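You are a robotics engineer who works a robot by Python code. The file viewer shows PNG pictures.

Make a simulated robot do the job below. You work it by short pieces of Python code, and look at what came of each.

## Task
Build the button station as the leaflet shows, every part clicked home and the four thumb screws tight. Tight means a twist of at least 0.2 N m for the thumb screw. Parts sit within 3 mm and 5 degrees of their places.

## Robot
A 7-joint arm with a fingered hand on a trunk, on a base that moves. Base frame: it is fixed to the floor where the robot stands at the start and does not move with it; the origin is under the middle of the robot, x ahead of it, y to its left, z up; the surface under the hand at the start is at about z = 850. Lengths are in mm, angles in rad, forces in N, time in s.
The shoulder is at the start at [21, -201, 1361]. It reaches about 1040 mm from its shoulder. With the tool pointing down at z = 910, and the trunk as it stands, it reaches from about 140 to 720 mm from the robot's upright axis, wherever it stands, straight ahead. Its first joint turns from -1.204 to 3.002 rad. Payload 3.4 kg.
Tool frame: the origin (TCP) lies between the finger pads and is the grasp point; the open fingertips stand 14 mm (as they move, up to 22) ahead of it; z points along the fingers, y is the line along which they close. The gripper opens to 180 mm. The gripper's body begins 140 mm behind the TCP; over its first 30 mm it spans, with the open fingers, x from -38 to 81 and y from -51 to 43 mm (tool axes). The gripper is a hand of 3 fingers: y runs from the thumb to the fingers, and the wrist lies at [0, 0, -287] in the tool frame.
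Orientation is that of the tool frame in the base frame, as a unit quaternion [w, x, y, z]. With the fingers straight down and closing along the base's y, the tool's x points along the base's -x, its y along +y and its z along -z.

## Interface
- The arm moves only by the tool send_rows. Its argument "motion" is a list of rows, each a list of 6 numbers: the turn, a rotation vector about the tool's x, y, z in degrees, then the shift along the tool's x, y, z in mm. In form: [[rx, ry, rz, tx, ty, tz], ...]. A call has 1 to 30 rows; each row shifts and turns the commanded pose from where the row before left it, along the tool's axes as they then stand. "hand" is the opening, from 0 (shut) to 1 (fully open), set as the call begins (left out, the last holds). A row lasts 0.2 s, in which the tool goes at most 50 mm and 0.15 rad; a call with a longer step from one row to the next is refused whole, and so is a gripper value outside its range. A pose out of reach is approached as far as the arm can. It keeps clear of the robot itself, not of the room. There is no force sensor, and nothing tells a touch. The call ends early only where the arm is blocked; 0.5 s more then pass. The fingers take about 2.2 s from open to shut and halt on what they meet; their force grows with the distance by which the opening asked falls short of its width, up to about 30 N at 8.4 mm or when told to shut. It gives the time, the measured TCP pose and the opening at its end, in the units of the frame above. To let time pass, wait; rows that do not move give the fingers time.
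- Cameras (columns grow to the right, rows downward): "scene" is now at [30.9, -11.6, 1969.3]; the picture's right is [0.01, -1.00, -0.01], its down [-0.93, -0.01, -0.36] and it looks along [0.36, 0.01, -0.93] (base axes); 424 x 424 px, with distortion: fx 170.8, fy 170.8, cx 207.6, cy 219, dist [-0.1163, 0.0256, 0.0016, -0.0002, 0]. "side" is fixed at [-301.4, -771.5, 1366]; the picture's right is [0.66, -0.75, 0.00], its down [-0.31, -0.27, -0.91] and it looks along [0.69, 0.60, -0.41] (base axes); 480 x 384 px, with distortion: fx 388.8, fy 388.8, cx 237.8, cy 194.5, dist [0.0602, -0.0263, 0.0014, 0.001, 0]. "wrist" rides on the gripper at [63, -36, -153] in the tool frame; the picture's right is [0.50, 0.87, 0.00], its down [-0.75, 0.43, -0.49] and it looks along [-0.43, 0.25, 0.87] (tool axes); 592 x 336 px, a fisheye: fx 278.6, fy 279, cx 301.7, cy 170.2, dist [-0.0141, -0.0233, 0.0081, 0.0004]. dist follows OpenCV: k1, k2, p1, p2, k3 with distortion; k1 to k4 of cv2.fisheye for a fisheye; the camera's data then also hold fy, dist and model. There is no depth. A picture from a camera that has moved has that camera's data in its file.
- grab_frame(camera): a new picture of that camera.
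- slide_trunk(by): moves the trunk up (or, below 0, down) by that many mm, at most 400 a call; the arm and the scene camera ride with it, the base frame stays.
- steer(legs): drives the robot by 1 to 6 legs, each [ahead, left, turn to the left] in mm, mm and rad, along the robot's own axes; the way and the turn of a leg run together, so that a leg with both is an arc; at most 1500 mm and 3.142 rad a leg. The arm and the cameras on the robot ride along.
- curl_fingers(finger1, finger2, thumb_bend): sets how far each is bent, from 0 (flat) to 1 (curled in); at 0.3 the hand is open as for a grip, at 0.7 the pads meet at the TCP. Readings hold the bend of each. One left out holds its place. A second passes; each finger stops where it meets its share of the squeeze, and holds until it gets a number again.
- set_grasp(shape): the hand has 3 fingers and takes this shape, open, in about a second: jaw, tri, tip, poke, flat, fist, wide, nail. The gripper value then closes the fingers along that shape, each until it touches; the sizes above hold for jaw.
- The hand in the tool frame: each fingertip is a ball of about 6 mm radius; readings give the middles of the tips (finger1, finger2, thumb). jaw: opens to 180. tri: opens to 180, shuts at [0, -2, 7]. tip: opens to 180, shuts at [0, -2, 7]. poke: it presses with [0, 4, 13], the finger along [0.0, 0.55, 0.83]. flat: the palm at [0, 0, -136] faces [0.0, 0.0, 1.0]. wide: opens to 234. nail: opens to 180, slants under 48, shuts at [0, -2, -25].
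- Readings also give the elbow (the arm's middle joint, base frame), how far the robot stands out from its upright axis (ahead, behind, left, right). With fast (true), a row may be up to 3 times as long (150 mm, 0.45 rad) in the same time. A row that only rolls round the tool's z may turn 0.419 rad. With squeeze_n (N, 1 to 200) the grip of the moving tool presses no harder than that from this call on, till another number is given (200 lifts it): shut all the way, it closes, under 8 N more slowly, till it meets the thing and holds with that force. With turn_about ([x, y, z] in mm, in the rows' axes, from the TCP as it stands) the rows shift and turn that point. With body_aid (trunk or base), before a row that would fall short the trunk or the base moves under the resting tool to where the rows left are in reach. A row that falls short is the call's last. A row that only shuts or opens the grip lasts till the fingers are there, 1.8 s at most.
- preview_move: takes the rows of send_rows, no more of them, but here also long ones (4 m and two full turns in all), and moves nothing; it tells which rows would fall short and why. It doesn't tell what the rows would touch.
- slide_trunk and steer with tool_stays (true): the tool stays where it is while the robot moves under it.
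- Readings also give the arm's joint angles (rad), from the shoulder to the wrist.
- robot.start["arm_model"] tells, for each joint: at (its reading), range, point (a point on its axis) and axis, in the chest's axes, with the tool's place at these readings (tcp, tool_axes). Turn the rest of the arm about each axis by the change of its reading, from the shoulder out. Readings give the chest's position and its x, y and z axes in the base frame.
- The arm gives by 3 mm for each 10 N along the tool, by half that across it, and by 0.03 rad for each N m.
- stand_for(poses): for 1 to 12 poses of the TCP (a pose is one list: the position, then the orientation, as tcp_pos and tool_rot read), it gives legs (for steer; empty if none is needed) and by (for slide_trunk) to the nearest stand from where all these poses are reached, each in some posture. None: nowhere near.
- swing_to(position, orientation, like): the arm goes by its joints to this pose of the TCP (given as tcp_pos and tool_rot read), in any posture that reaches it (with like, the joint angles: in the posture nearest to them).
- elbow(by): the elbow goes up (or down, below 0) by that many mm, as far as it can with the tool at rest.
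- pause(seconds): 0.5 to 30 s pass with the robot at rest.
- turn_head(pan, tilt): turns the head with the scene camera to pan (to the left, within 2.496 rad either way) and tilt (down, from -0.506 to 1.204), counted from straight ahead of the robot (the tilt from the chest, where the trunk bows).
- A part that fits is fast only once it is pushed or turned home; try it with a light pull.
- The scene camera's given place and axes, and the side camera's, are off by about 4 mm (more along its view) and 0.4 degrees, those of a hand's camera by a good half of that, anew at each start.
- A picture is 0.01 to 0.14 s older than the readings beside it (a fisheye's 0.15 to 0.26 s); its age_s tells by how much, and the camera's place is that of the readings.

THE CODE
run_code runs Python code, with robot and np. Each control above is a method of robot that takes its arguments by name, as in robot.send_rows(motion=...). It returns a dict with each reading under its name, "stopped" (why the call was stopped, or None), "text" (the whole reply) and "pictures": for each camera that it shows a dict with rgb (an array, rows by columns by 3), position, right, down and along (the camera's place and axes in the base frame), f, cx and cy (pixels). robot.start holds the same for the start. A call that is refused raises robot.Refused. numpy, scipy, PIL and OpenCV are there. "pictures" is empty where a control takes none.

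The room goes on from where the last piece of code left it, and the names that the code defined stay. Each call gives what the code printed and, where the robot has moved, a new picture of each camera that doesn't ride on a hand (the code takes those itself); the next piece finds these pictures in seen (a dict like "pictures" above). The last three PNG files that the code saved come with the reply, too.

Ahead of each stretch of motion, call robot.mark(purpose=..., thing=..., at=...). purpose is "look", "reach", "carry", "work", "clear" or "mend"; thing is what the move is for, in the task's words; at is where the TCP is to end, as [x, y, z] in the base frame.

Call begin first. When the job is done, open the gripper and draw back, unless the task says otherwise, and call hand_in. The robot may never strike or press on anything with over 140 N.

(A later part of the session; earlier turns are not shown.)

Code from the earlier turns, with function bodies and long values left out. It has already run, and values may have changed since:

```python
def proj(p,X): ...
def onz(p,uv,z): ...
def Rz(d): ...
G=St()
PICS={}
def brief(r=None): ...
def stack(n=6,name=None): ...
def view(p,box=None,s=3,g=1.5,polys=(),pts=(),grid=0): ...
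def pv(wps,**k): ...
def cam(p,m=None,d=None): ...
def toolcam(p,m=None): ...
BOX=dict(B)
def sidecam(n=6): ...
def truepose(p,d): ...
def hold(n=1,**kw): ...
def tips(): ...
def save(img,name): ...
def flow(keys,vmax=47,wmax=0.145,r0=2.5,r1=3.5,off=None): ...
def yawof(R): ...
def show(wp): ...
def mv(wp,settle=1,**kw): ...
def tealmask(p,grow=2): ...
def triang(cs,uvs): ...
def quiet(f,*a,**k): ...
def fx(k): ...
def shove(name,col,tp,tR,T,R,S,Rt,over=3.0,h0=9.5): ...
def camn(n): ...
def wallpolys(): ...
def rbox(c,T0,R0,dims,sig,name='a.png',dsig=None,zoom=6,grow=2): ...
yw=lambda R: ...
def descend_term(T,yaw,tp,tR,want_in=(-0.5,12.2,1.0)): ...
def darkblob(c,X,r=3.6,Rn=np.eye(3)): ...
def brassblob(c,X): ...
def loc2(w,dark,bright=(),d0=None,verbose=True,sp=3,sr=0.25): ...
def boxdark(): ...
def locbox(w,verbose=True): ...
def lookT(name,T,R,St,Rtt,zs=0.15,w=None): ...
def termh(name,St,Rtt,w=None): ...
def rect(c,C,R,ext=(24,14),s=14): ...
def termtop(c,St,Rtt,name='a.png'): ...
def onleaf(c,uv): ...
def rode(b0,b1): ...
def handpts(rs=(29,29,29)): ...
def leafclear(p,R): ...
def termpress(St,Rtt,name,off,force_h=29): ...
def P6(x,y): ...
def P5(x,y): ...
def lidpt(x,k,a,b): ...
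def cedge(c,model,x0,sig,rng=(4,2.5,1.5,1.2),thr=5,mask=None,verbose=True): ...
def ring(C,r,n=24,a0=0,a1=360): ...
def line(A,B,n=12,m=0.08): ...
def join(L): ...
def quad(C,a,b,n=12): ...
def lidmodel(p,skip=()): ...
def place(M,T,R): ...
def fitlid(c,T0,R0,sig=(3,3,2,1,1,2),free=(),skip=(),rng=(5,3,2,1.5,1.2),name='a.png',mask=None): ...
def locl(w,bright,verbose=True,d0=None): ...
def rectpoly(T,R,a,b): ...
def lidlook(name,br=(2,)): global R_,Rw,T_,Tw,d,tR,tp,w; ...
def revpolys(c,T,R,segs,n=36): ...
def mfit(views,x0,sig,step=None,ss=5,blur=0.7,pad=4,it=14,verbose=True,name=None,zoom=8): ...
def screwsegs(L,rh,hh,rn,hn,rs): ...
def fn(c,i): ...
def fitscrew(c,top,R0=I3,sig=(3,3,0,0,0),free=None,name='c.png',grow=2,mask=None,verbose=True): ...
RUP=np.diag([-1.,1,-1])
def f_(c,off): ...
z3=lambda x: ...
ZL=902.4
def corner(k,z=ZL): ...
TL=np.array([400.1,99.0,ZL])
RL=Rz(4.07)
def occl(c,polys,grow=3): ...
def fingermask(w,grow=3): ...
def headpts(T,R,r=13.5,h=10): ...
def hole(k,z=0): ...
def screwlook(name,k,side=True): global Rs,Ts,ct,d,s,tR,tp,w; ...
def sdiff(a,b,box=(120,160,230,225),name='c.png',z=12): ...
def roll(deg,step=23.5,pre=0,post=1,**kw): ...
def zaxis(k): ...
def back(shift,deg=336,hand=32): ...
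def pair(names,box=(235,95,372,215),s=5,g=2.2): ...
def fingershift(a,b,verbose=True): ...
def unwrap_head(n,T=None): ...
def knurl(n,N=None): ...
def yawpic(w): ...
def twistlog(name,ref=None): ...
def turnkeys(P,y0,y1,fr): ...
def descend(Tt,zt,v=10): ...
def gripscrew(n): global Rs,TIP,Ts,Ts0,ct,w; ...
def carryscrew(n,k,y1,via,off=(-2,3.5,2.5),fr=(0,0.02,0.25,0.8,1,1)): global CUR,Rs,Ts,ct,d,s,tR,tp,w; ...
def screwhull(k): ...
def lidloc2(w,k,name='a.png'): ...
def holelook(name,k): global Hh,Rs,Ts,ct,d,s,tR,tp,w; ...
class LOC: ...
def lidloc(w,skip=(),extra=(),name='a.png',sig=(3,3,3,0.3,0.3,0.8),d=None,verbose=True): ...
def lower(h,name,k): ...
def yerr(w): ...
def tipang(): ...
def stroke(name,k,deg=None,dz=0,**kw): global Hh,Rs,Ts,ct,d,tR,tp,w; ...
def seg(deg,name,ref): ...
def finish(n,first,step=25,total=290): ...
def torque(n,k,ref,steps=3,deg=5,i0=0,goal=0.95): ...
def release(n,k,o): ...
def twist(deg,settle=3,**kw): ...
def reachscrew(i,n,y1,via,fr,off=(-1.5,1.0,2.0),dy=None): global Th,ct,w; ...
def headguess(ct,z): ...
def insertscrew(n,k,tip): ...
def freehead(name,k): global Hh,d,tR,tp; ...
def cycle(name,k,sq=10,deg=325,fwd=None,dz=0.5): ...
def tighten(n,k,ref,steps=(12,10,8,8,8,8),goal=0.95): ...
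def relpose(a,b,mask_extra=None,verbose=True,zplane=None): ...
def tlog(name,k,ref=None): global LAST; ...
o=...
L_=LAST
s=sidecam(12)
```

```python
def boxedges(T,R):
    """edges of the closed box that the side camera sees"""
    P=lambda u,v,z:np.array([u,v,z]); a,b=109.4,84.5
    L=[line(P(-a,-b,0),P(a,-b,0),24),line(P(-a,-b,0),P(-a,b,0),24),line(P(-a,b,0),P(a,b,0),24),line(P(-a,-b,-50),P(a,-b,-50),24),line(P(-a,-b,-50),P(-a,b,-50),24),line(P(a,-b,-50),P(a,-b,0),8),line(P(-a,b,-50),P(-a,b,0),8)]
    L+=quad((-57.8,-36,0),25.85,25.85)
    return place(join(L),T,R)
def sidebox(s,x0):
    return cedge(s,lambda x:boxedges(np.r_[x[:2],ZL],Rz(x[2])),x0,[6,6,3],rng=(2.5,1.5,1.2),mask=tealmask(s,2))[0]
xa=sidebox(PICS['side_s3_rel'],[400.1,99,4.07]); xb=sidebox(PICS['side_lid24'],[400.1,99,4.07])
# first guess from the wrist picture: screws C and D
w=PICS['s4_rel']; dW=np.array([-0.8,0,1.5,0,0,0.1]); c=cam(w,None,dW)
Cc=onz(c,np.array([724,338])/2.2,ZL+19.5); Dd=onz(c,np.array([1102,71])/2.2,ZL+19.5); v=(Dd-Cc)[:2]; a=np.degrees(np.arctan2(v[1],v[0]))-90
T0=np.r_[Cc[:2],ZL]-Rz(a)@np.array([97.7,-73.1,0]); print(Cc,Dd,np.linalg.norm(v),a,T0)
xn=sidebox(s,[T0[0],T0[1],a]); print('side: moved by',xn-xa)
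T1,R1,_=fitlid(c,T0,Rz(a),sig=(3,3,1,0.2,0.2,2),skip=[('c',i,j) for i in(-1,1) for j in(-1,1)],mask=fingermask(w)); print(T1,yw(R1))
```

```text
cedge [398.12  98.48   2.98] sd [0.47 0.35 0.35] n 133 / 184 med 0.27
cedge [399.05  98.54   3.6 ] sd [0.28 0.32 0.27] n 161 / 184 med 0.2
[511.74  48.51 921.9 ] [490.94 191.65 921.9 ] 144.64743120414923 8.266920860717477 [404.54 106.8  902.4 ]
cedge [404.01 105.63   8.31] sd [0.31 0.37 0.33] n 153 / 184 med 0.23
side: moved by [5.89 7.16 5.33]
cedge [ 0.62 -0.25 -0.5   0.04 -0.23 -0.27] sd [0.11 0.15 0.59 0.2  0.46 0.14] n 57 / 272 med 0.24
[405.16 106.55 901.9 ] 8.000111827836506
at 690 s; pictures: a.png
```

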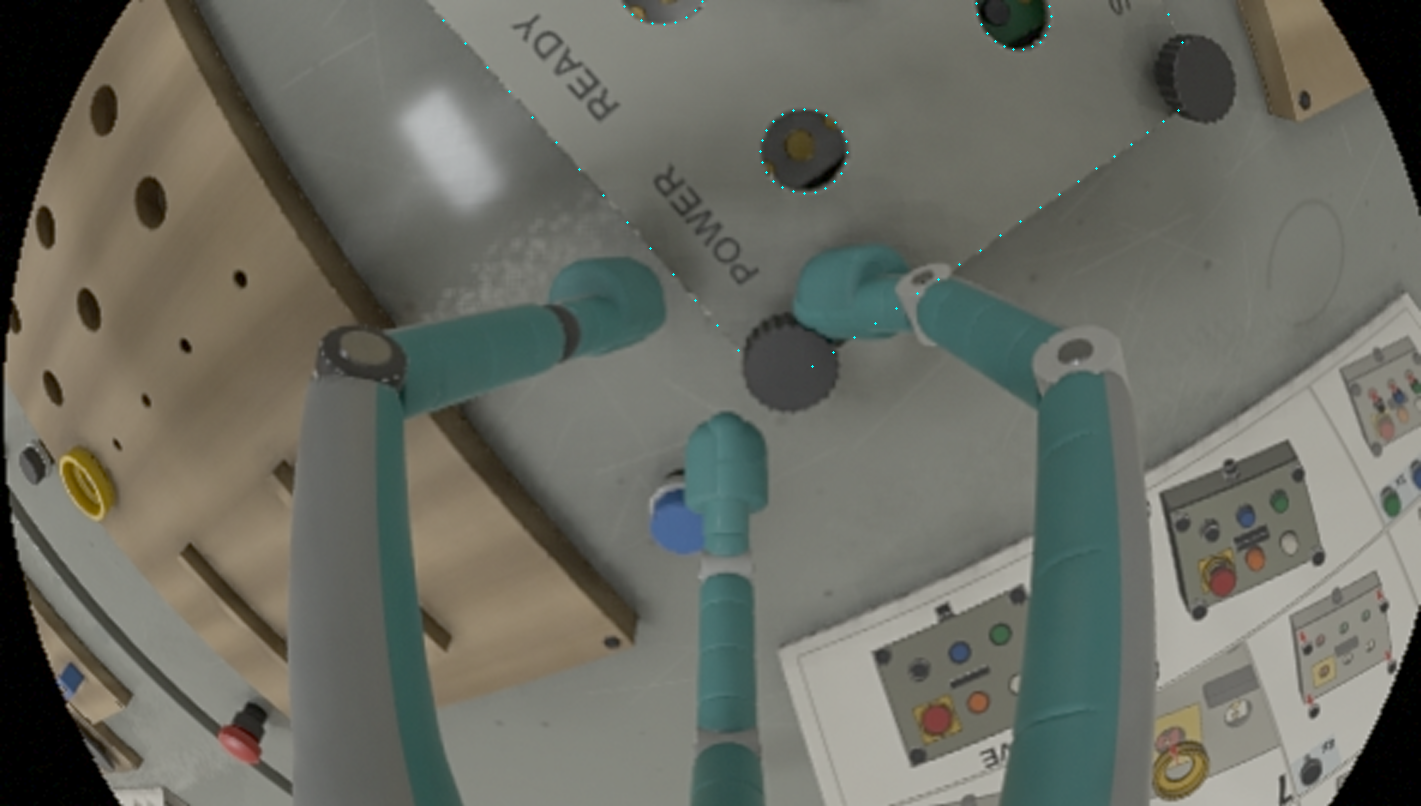

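```python
TL=np.array([405.1,106.3,ZL]); RL=Rz(8.3); BOX0=dict(BOX); BOX=dict(BOX,x=405.0,y=106.5,a=8.28)
LOC.off=np.array([-2.3,1.5,2.5]); LOC.rot=np.array([0.1,0,0.1]); DONE=['D','A','B']
w=stack(4,'s4_n_o'); ct=toolcam(w); d=lidloc2(w,'C'); tp,tR=truepose(w,d); Hh=tR.T@(hole('C')-tp); print(d,tp-G.p,Hh)
Tq,_,_=fitscrew(ct,Hh-[0,0,19.8],RUP,sig=(2,2,0.7,0,0),name=None); print(Tq)
robot.mark(purpose='mend',thing='thumb screw',at=[round(float(a)) for a in hole('C',21)])
sh=np.r_[Tq[:2]-[-0.6,1.7],Tq[2]-1.5]; print(sh)
mv([(G.p+G.R@(sh*f),G.R.copy()) for f in (0.25,0.7,1)],settle=2)
zt=freehead('s4_n_o2','C'); save(view(PICS['s4_n_o2'],(230,90,380,230),s=6,g=1.8),'b.png')
```

```text
lidloc good 46 of 68 tries 7
[-0.02  0.07  0.76  0.2   1.6   0.19] [-3.38  3.33  2.32] [ 5.05 15.92 20.39]
mfit [1.12 0.01 0.44 0.   0.   0.   0.   0.   0.   0.   0.  ] sd [0.2  0.16 0.45] it 9
[ 6.17 15.93  1.03]
[ 6.77 14.23 -0.47]
t 691.9 stop None tcp [512.   45.8 922.4] err [-2.05  0.64  1.26] rot err deg [0.31 0.08 0.33] w 36.0 q [ 0.91 -0.05 -1.35  1.42  0.88 -1.67  0.84]
s4_n_o2 free head above lid [ 0.29  0.44 19.09] in tool z 2.6 hole [-0.8  2.3 21.7]
at 692 s; pictures: scene, side, a.png, b.png
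```

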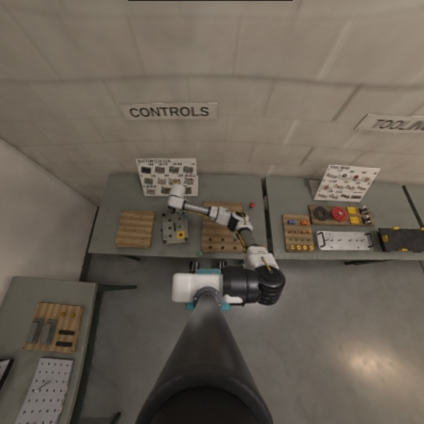

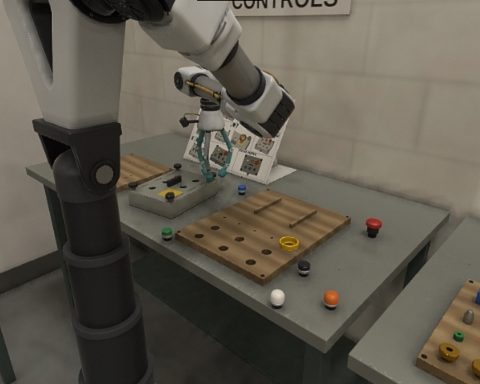

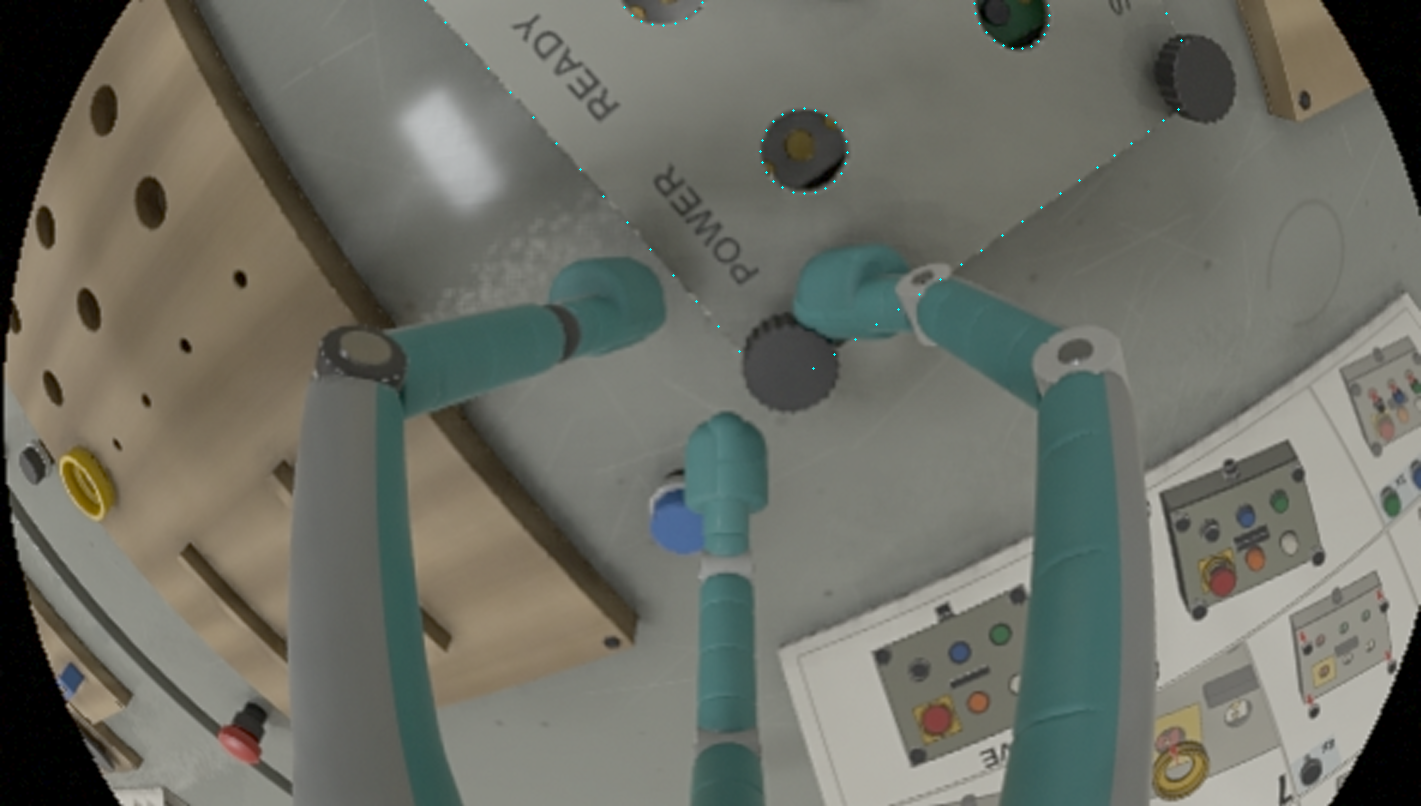

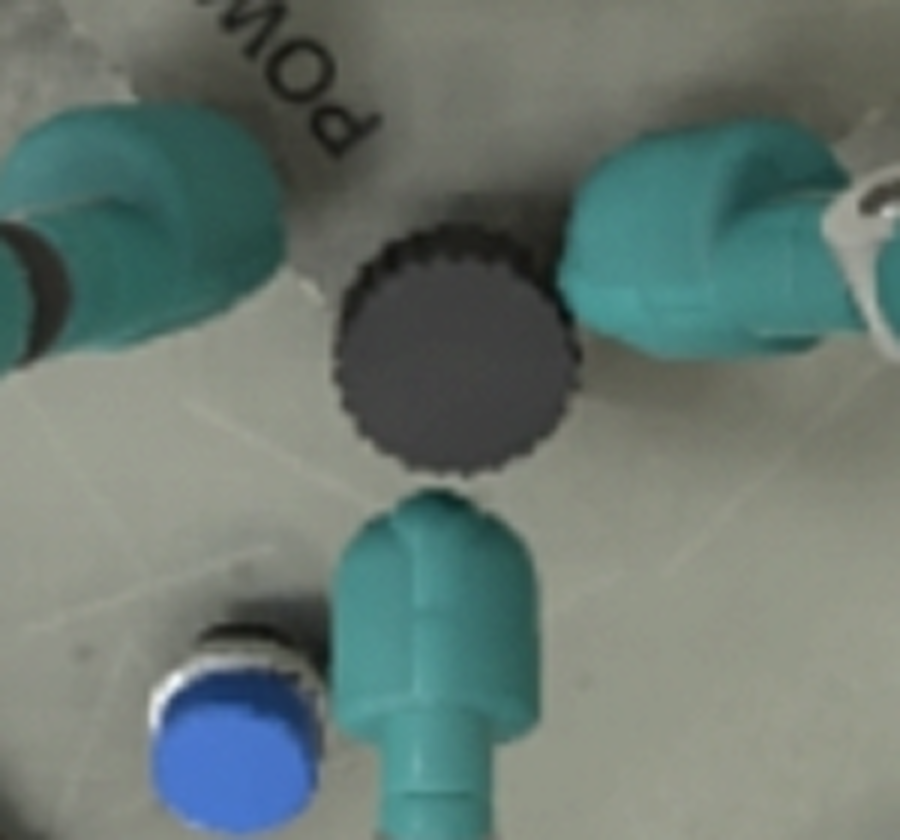

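```python
def checktwist(n,k,steps=(14,7,6),goal=0.55):
    hold(1,hand=8/180,squeeze_n=28); tips()
    mv([(G.p-[0,0,2.5],G.R.copy()),(G.p-[0,0,4.5],G.R.copy())],settle=1)
    o0=tlog(n+'0',k)
    for i,a in enumerate(steps):
        twist(a,settle=4); o=tlog(f'{n}{i+1}',k,n+'0')
        if o[1]-o0[1]>goal or np.abs(o[2]).max()>5.5 or G.r['gripper_width']<17: break
    save(pair([n+'0',LAST]),'b.png'); return o
print('free',yerr(PICS['s4_n_o2']))
o=checktwist('s4_p','C')
```

```text
free 0.43
t 693.3 w 24.9 tips [[15.0, 7.7, 6.8], [-15.0, 8.4, 6.1], [0.1, -14.2, 4.5]]
t 694.1 stop None tcp [511.8  47.1 921.8] err [-2.25  1.94  5.16] rot err deg [0.31 0.08 0.49] w 25.3 q [ 0.91 -0.05 -1.35  1.41  0.88 -1.67  0.83]
s4_p0 t 694.1 yaw err read 0.34 lid 0.74 drag [0. 0. 0.] rad [0. 0. 0.] knurl -6.9 -5.6 pos [-3.4  3.   5.7]
s4_p1 t 695.9 yaw err read 0.99 lid 1.51 drag [-0.1 -3.3 -3.9] rad [-0.3  0.6 -0.9] knurl 6.5 -3.3 pos [-4.1  1.9  5.9]
at 696 s; pictures: scene, side, b.png
```

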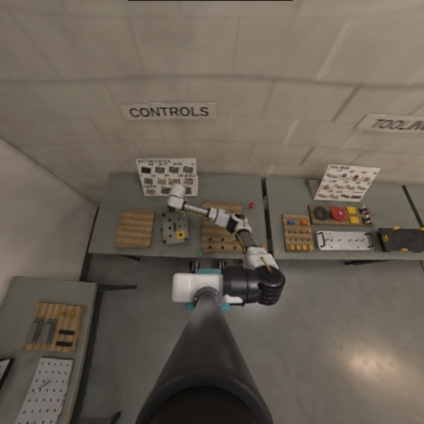

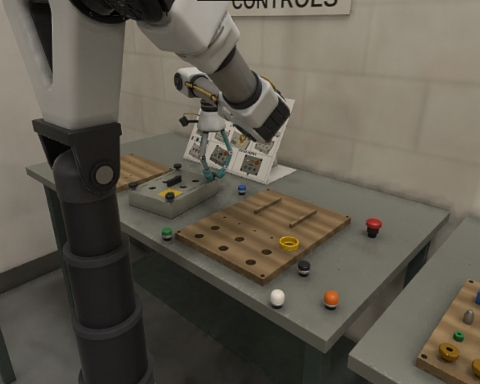

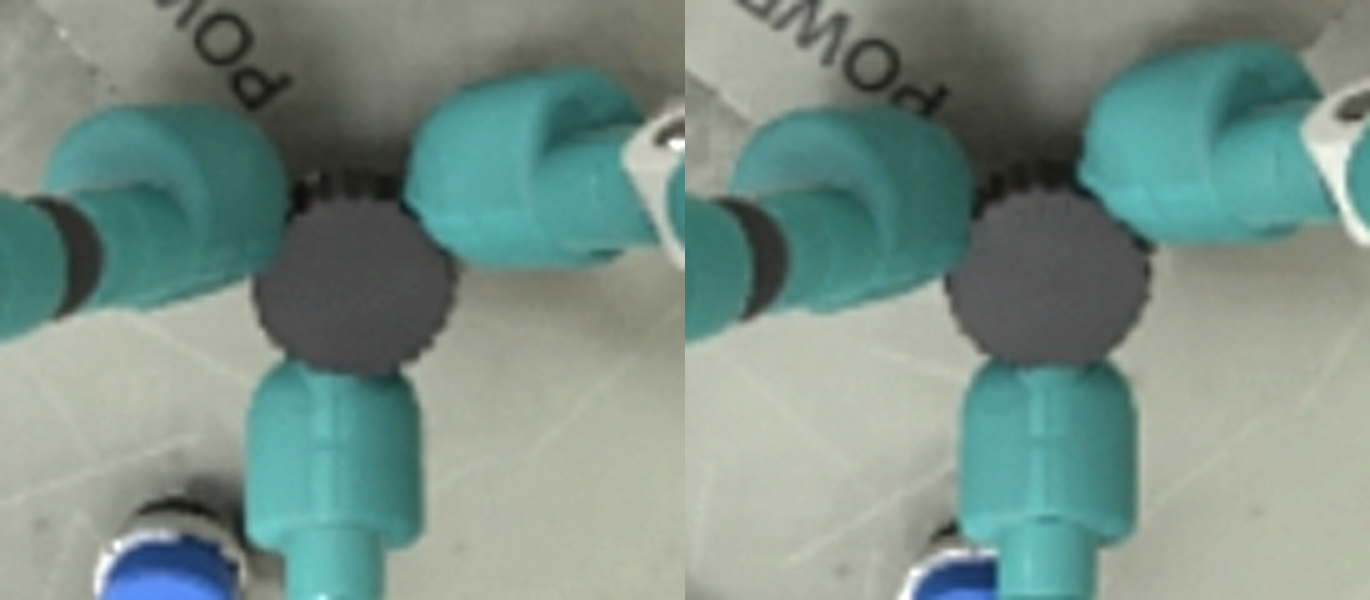

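```python
import inspect
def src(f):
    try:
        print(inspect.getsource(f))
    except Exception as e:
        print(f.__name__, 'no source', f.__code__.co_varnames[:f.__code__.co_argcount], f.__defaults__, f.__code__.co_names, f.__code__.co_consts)
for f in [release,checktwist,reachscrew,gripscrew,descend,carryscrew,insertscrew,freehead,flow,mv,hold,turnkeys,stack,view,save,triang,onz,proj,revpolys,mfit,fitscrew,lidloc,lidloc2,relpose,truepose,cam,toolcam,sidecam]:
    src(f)
```

```text
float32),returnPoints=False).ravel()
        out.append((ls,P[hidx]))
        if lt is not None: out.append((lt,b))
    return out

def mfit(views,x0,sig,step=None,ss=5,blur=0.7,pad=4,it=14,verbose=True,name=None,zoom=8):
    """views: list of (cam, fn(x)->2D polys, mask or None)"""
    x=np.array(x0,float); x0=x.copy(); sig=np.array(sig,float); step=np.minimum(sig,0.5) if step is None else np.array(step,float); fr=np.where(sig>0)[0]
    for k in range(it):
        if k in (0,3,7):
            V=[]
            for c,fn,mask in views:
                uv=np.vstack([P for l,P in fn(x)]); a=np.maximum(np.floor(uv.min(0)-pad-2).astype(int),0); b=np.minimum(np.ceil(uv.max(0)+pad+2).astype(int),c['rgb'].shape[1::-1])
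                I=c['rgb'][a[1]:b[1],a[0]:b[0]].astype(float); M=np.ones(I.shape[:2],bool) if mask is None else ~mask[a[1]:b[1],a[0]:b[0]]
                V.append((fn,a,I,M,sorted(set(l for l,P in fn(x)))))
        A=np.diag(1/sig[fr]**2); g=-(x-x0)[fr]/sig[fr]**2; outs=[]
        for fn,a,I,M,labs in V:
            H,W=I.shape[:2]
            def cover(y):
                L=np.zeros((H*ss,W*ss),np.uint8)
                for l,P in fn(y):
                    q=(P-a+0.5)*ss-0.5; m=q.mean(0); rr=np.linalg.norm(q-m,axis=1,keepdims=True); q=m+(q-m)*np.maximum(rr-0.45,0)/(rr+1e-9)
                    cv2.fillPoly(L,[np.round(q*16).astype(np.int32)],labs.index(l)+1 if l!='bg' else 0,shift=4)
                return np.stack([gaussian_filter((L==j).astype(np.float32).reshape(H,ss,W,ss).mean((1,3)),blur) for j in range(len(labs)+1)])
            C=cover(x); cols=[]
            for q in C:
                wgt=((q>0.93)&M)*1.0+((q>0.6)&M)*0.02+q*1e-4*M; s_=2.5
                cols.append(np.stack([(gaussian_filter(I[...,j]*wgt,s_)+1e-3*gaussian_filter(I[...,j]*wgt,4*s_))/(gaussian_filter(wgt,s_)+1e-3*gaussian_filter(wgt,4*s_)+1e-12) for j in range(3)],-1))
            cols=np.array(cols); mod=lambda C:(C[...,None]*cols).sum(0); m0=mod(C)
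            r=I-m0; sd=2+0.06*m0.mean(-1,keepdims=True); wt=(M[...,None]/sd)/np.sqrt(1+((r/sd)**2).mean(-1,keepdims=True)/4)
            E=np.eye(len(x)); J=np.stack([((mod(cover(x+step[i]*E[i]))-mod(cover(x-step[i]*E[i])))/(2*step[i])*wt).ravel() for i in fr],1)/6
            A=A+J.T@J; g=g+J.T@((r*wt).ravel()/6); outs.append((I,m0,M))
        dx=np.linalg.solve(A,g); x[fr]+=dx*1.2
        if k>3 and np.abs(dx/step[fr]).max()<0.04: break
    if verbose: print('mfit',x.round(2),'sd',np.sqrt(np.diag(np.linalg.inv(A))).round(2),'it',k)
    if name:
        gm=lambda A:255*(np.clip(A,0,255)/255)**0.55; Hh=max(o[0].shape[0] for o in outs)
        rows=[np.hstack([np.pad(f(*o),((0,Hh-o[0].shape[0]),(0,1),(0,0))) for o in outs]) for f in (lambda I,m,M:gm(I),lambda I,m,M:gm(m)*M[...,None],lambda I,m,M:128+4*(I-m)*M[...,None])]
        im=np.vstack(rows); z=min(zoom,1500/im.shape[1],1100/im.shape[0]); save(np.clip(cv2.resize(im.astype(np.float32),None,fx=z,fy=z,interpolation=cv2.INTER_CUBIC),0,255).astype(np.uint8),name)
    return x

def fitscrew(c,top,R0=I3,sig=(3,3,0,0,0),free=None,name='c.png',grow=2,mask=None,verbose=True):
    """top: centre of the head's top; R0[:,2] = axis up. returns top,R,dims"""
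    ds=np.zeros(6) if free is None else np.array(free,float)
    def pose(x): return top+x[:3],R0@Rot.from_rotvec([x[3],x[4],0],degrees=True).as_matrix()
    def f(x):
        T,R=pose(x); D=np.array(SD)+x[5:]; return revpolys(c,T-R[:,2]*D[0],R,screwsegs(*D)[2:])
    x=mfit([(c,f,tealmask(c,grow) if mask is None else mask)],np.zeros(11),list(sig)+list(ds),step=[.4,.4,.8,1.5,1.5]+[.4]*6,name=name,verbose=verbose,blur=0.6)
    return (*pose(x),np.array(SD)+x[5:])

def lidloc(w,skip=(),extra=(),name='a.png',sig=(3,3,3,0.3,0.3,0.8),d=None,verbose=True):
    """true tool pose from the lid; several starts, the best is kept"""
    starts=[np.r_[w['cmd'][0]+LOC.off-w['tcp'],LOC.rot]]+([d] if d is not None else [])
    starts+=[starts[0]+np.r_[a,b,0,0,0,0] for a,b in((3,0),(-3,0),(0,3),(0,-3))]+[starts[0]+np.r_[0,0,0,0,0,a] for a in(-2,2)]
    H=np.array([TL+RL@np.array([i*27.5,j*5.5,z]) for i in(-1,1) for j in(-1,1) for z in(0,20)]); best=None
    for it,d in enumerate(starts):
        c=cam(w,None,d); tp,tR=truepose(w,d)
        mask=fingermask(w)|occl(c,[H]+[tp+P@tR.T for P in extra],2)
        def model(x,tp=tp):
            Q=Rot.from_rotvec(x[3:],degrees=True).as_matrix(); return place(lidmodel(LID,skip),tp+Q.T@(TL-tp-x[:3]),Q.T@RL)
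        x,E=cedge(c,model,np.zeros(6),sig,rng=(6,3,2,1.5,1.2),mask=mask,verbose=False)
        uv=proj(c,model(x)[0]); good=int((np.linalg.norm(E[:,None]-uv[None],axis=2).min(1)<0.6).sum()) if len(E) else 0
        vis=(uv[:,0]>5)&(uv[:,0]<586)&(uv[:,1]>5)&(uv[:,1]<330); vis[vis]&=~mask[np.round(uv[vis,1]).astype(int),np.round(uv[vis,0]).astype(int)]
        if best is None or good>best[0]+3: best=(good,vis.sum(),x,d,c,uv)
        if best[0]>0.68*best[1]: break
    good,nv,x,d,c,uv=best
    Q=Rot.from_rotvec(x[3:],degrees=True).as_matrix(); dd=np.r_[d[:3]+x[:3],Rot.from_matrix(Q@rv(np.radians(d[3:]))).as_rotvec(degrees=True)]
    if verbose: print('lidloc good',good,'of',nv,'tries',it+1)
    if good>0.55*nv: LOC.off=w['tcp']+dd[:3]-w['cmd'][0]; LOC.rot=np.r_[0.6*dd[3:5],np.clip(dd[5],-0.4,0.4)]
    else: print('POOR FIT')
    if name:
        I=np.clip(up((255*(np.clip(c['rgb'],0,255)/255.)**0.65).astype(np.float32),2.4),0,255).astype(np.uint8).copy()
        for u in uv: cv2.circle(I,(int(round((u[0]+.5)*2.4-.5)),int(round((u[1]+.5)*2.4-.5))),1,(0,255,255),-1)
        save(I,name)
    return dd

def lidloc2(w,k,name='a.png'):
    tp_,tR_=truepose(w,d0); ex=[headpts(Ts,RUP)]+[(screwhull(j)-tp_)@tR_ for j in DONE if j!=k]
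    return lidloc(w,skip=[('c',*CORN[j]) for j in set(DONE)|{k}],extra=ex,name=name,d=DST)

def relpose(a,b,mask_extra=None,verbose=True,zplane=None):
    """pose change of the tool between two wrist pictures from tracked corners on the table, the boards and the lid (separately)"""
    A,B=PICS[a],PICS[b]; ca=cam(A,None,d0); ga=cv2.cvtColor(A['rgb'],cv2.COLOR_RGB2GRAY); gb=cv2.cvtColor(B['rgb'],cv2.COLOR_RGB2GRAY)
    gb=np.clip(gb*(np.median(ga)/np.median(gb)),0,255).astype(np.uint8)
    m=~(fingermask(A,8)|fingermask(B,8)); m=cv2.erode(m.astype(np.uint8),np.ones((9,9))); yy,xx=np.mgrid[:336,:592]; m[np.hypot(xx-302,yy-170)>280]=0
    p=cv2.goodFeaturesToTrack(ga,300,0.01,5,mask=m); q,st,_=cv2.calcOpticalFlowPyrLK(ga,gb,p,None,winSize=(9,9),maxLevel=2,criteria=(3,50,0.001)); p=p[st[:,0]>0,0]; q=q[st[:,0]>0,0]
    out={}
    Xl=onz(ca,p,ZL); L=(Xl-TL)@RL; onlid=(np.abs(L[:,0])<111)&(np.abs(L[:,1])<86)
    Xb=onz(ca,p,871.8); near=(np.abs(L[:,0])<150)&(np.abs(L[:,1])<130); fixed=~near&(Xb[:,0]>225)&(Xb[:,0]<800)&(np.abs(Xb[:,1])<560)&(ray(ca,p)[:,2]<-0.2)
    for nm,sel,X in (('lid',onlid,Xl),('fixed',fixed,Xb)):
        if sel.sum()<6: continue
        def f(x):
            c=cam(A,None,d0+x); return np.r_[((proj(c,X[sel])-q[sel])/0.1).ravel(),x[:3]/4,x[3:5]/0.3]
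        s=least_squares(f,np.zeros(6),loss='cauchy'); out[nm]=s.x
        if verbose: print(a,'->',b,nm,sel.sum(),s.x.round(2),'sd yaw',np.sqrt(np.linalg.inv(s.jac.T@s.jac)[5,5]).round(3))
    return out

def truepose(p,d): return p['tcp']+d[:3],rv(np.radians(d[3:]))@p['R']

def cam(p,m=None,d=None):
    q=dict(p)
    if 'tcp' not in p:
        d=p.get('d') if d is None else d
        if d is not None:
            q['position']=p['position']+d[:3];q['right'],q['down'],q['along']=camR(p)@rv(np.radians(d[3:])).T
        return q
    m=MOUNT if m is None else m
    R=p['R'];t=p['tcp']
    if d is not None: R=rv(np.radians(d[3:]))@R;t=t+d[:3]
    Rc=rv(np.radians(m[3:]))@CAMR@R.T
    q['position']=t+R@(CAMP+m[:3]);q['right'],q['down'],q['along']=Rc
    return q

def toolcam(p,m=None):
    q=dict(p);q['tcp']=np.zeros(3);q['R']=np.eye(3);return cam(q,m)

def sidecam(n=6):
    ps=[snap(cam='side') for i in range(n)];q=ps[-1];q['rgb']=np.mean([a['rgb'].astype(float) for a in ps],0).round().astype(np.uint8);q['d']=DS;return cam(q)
at 696 s; pictures: none, as the robot has not moved
```

```python
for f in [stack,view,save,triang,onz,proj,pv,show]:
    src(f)
save(view(PICS['leafA'],s=2.6),'a.png'); save(view(PICS['leafB'],s=2.6),'b.png')
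s=sidecam(); save(view(s,s=3),'c.png')
```

```text
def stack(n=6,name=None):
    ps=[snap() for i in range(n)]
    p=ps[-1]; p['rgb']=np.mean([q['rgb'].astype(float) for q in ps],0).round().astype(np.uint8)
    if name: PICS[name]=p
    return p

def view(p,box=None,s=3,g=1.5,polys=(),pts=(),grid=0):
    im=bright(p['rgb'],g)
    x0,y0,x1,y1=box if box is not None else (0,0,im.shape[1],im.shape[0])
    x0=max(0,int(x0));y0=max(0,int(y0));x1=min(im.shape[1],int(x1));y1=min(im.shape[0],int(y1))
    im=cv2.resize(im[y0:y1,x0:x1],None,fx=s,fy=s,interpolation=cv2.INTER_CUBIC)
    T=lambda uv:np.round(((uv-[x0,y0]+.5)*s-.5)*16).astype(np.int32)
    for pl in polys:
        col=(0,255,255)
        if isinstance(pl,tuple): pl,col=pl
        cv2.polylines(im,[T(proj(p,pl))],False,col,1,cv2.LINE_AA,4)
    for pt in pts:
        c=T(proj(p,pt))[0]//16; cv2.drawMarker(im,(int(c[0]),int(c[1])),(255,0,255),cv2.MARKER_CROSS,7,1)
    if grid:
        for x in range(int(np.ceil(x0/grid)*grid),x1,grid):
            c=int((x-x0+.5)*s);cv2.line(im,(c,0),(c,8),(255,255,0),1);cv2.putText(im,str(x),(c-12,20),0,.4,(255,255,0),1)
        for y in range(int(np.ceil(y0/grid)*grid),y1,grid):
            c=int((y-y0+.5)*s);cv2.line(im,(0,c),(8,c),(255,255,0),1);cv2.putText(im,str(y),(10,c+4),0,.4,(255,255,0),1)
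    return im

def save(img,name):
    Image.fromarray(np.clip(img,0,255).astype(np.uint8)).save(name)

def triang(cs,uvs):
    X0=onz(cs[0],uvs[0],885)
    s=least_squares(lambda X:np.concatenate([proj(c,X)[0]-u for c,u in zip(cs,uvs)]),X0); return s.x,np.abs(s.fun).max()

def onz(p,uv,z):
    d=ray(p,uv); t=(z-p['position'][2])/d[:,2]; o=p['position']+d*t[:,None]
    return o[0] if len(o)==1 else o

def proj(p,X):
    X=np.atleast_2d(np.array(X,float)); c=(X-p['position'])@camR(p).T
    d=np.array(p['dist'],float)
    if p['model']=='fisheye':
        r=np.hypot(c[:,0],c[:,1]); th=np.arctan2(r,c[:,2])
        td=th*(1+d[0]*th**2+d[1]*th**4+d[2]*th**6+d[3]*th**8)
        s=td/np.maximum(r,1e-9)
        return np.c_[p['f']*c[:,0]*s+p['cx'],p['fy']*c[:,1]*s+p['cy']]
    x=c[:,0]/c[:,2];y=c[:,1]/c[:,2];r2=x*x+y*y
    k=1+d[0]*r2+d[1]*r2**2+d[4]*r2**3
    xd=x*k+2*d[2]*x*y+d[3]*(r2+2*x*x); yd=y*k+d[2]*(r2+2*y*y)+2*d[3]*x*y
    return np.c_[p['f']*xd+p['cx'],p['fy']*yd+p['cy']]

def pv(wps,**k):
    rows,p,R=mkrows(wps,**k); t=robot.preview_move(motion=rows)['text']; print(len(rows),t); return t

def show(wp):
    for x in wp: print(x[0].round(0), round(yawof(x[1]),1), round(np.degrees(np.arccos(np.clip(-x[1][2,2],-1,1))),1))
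at 696 s; pictures: a.png, b.png, c.png
```

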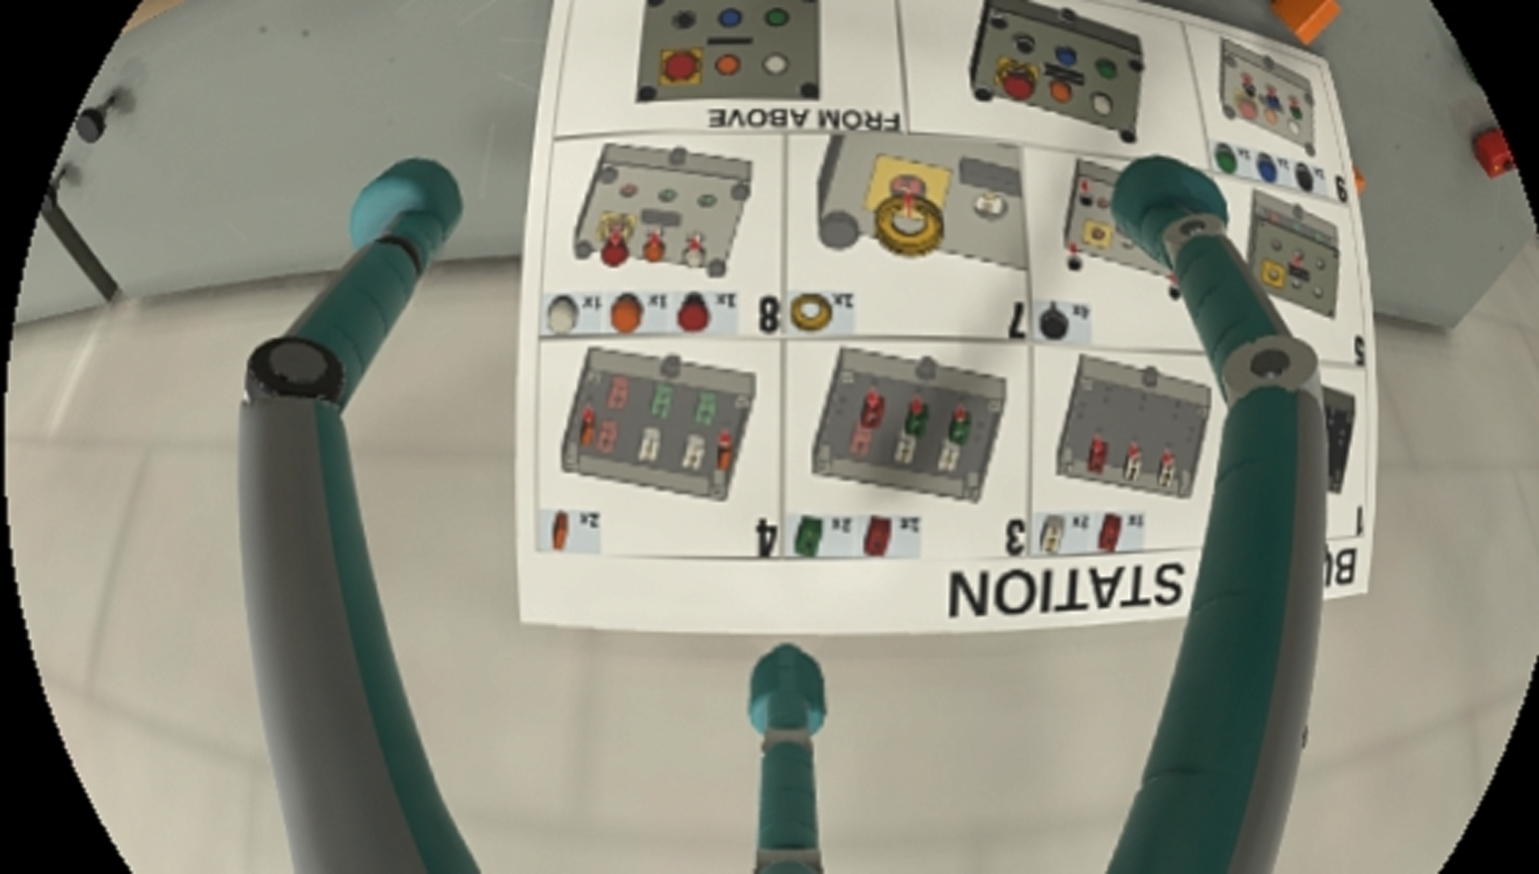

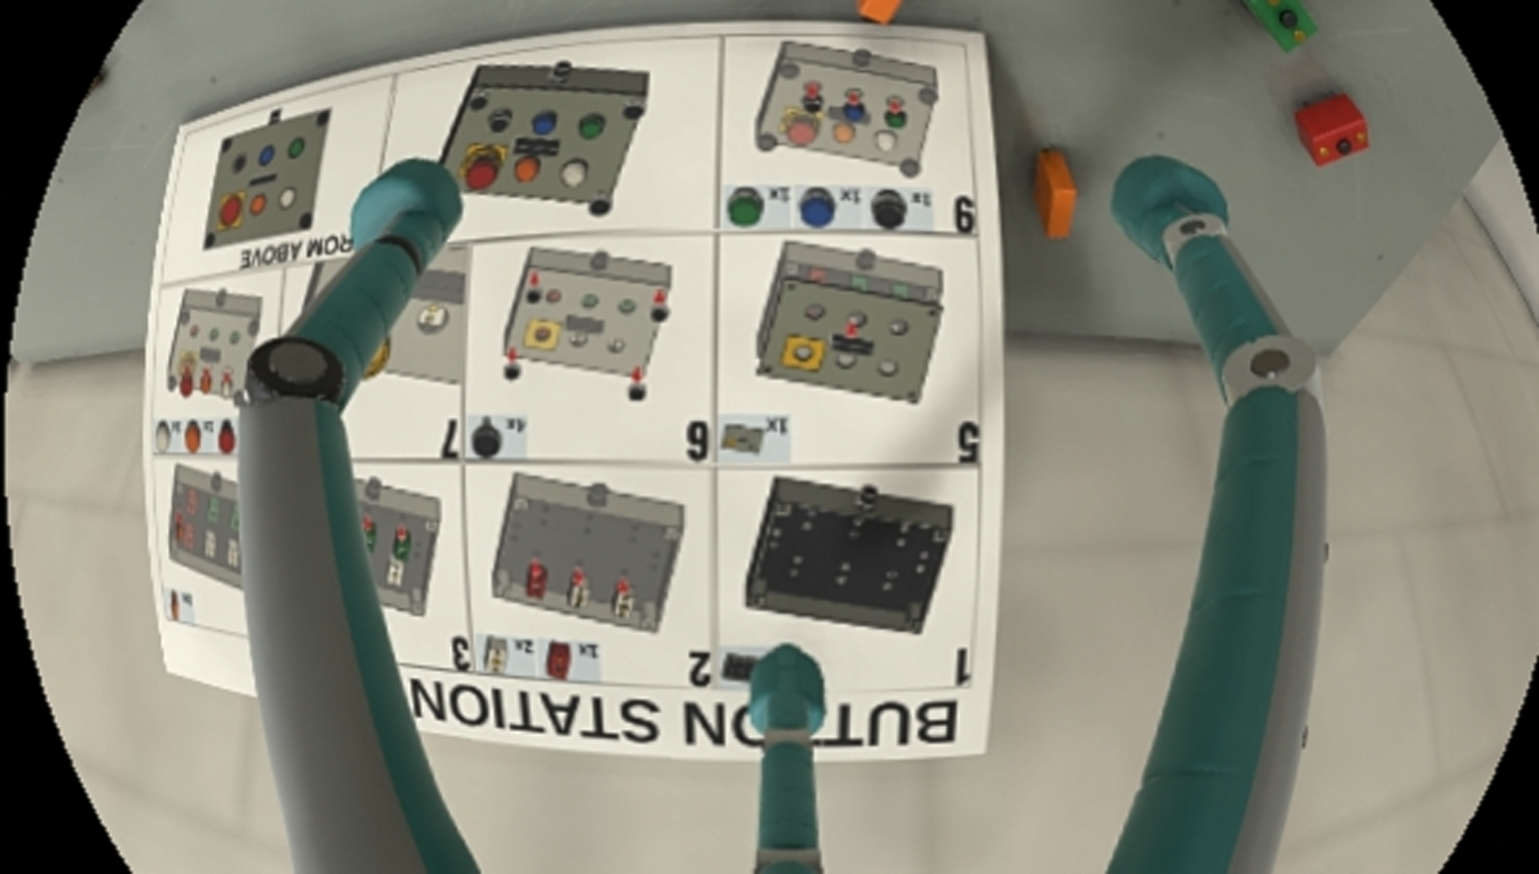

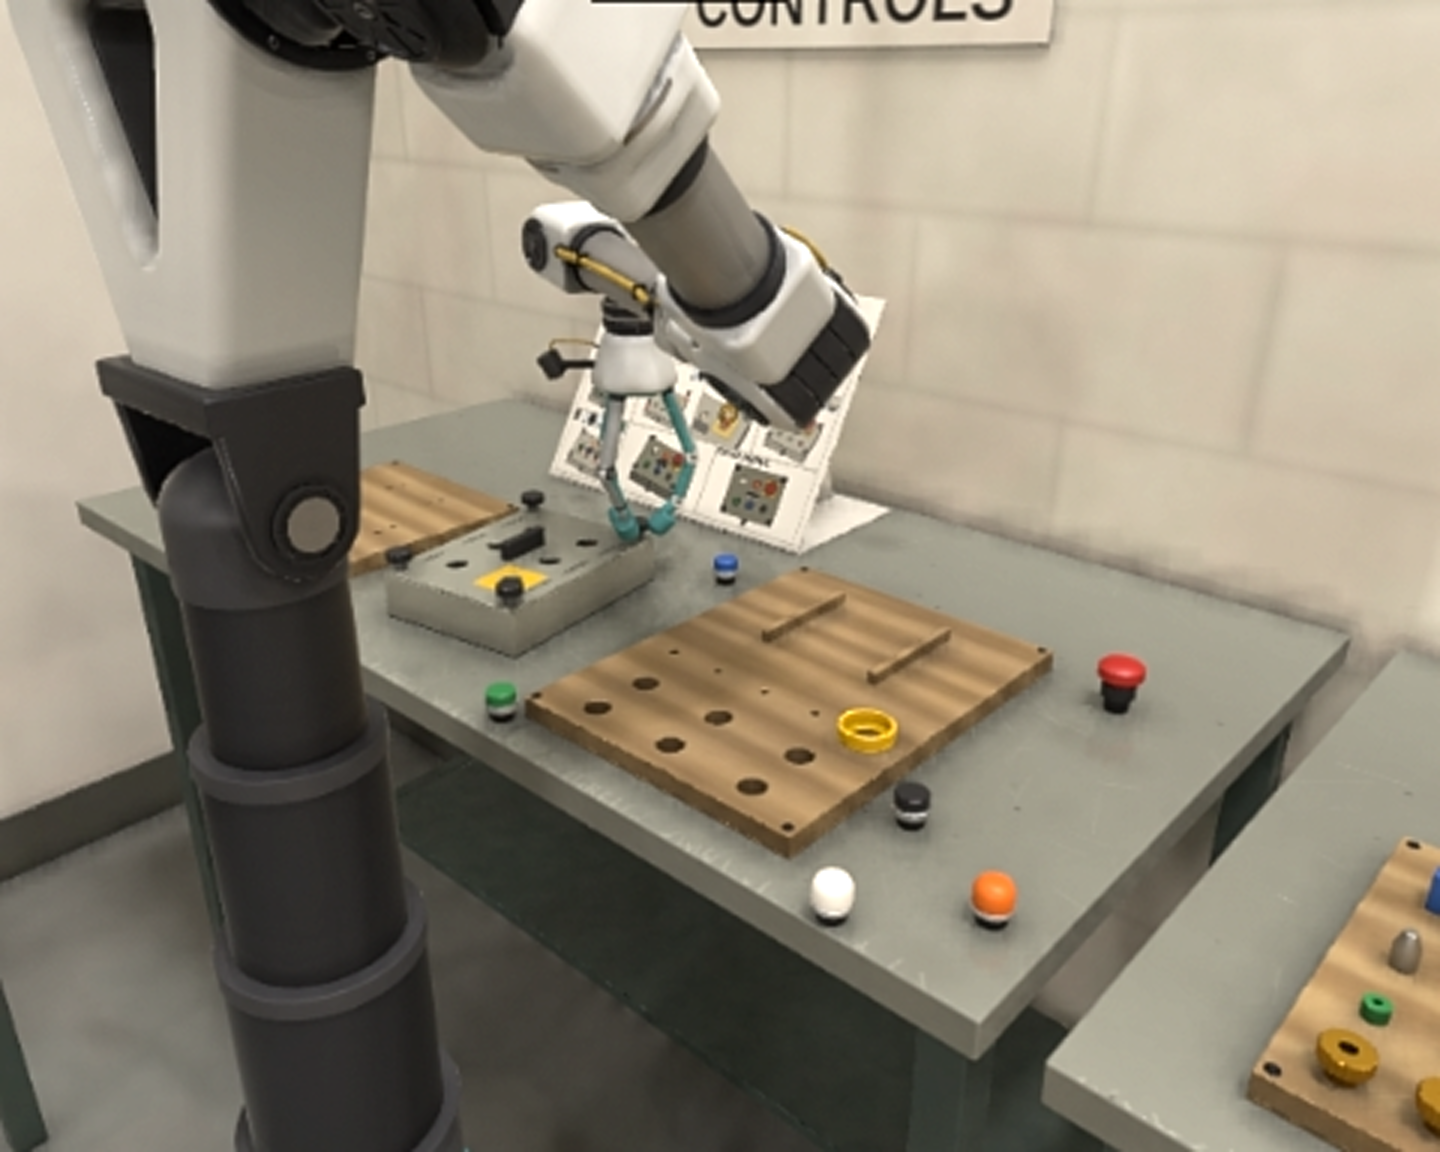

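```python
print(o)
robot.mark(purpose='clear',thing='thumb screw',at=[round(float(a)) for a in corner('C',960)])
wq=stack(6,'s4_p2')
mv([(G.p+[0,0,1.5],G.R.copy())],settle=0,hand=36/180); tips()
hold(1)
w=stack(6,'s4b_rel'); tips(); brief()
relpose('s4_p2','s4b_rel')
DONE=['D','A','B','C']
save(view(w,s=2.2),'a.png')
```

```text
(np.float64(1.51), np.float64(0.99), array([-0.1 , -3.35, -3.91]))
t 697.6 stop None tcp [511.7  47.5 918. ] err [-2.35  2.34 -0.14] rot err deg [0.14 0.18 0.69] w 37.1 q [ 0.88 -0.07 -1.31  1.4   0.83 -1.7   1.04]
t 697.6 w 37.1 tips [[21.8, 11.8, 7.2], [-20.4, 13.0, 7.2], [0.0, -23.5, 6.7]]
t 697.9 w 37.6 tips [[21.8, 11.8, 7.2], [-20.4, 13.0, 7.2], [0.0, -23.5, 6.7]]
t 697.9 stop None tcp [511.6  47.6 918. ] err [-2.45  2.44 -0.14] rot err deg [0.14 0.18 0.69] w 37.6 q [ 0.88 -0.07 -1.31  1.4   0.83 -1.7   1.04]
s4_p2 -> s4b_rel lid 74 [ 0.37  1.17 -1.84  0.12  0.05 -0.34] sd yaw 0.029
s4_p2 -> s4b_rel fixed 121 [ 0.13  1.35 -1.61 -0.16 -0.01 -0.29] sd yaw 0.008
at 698 s; pictures: scene, side, a.png
```

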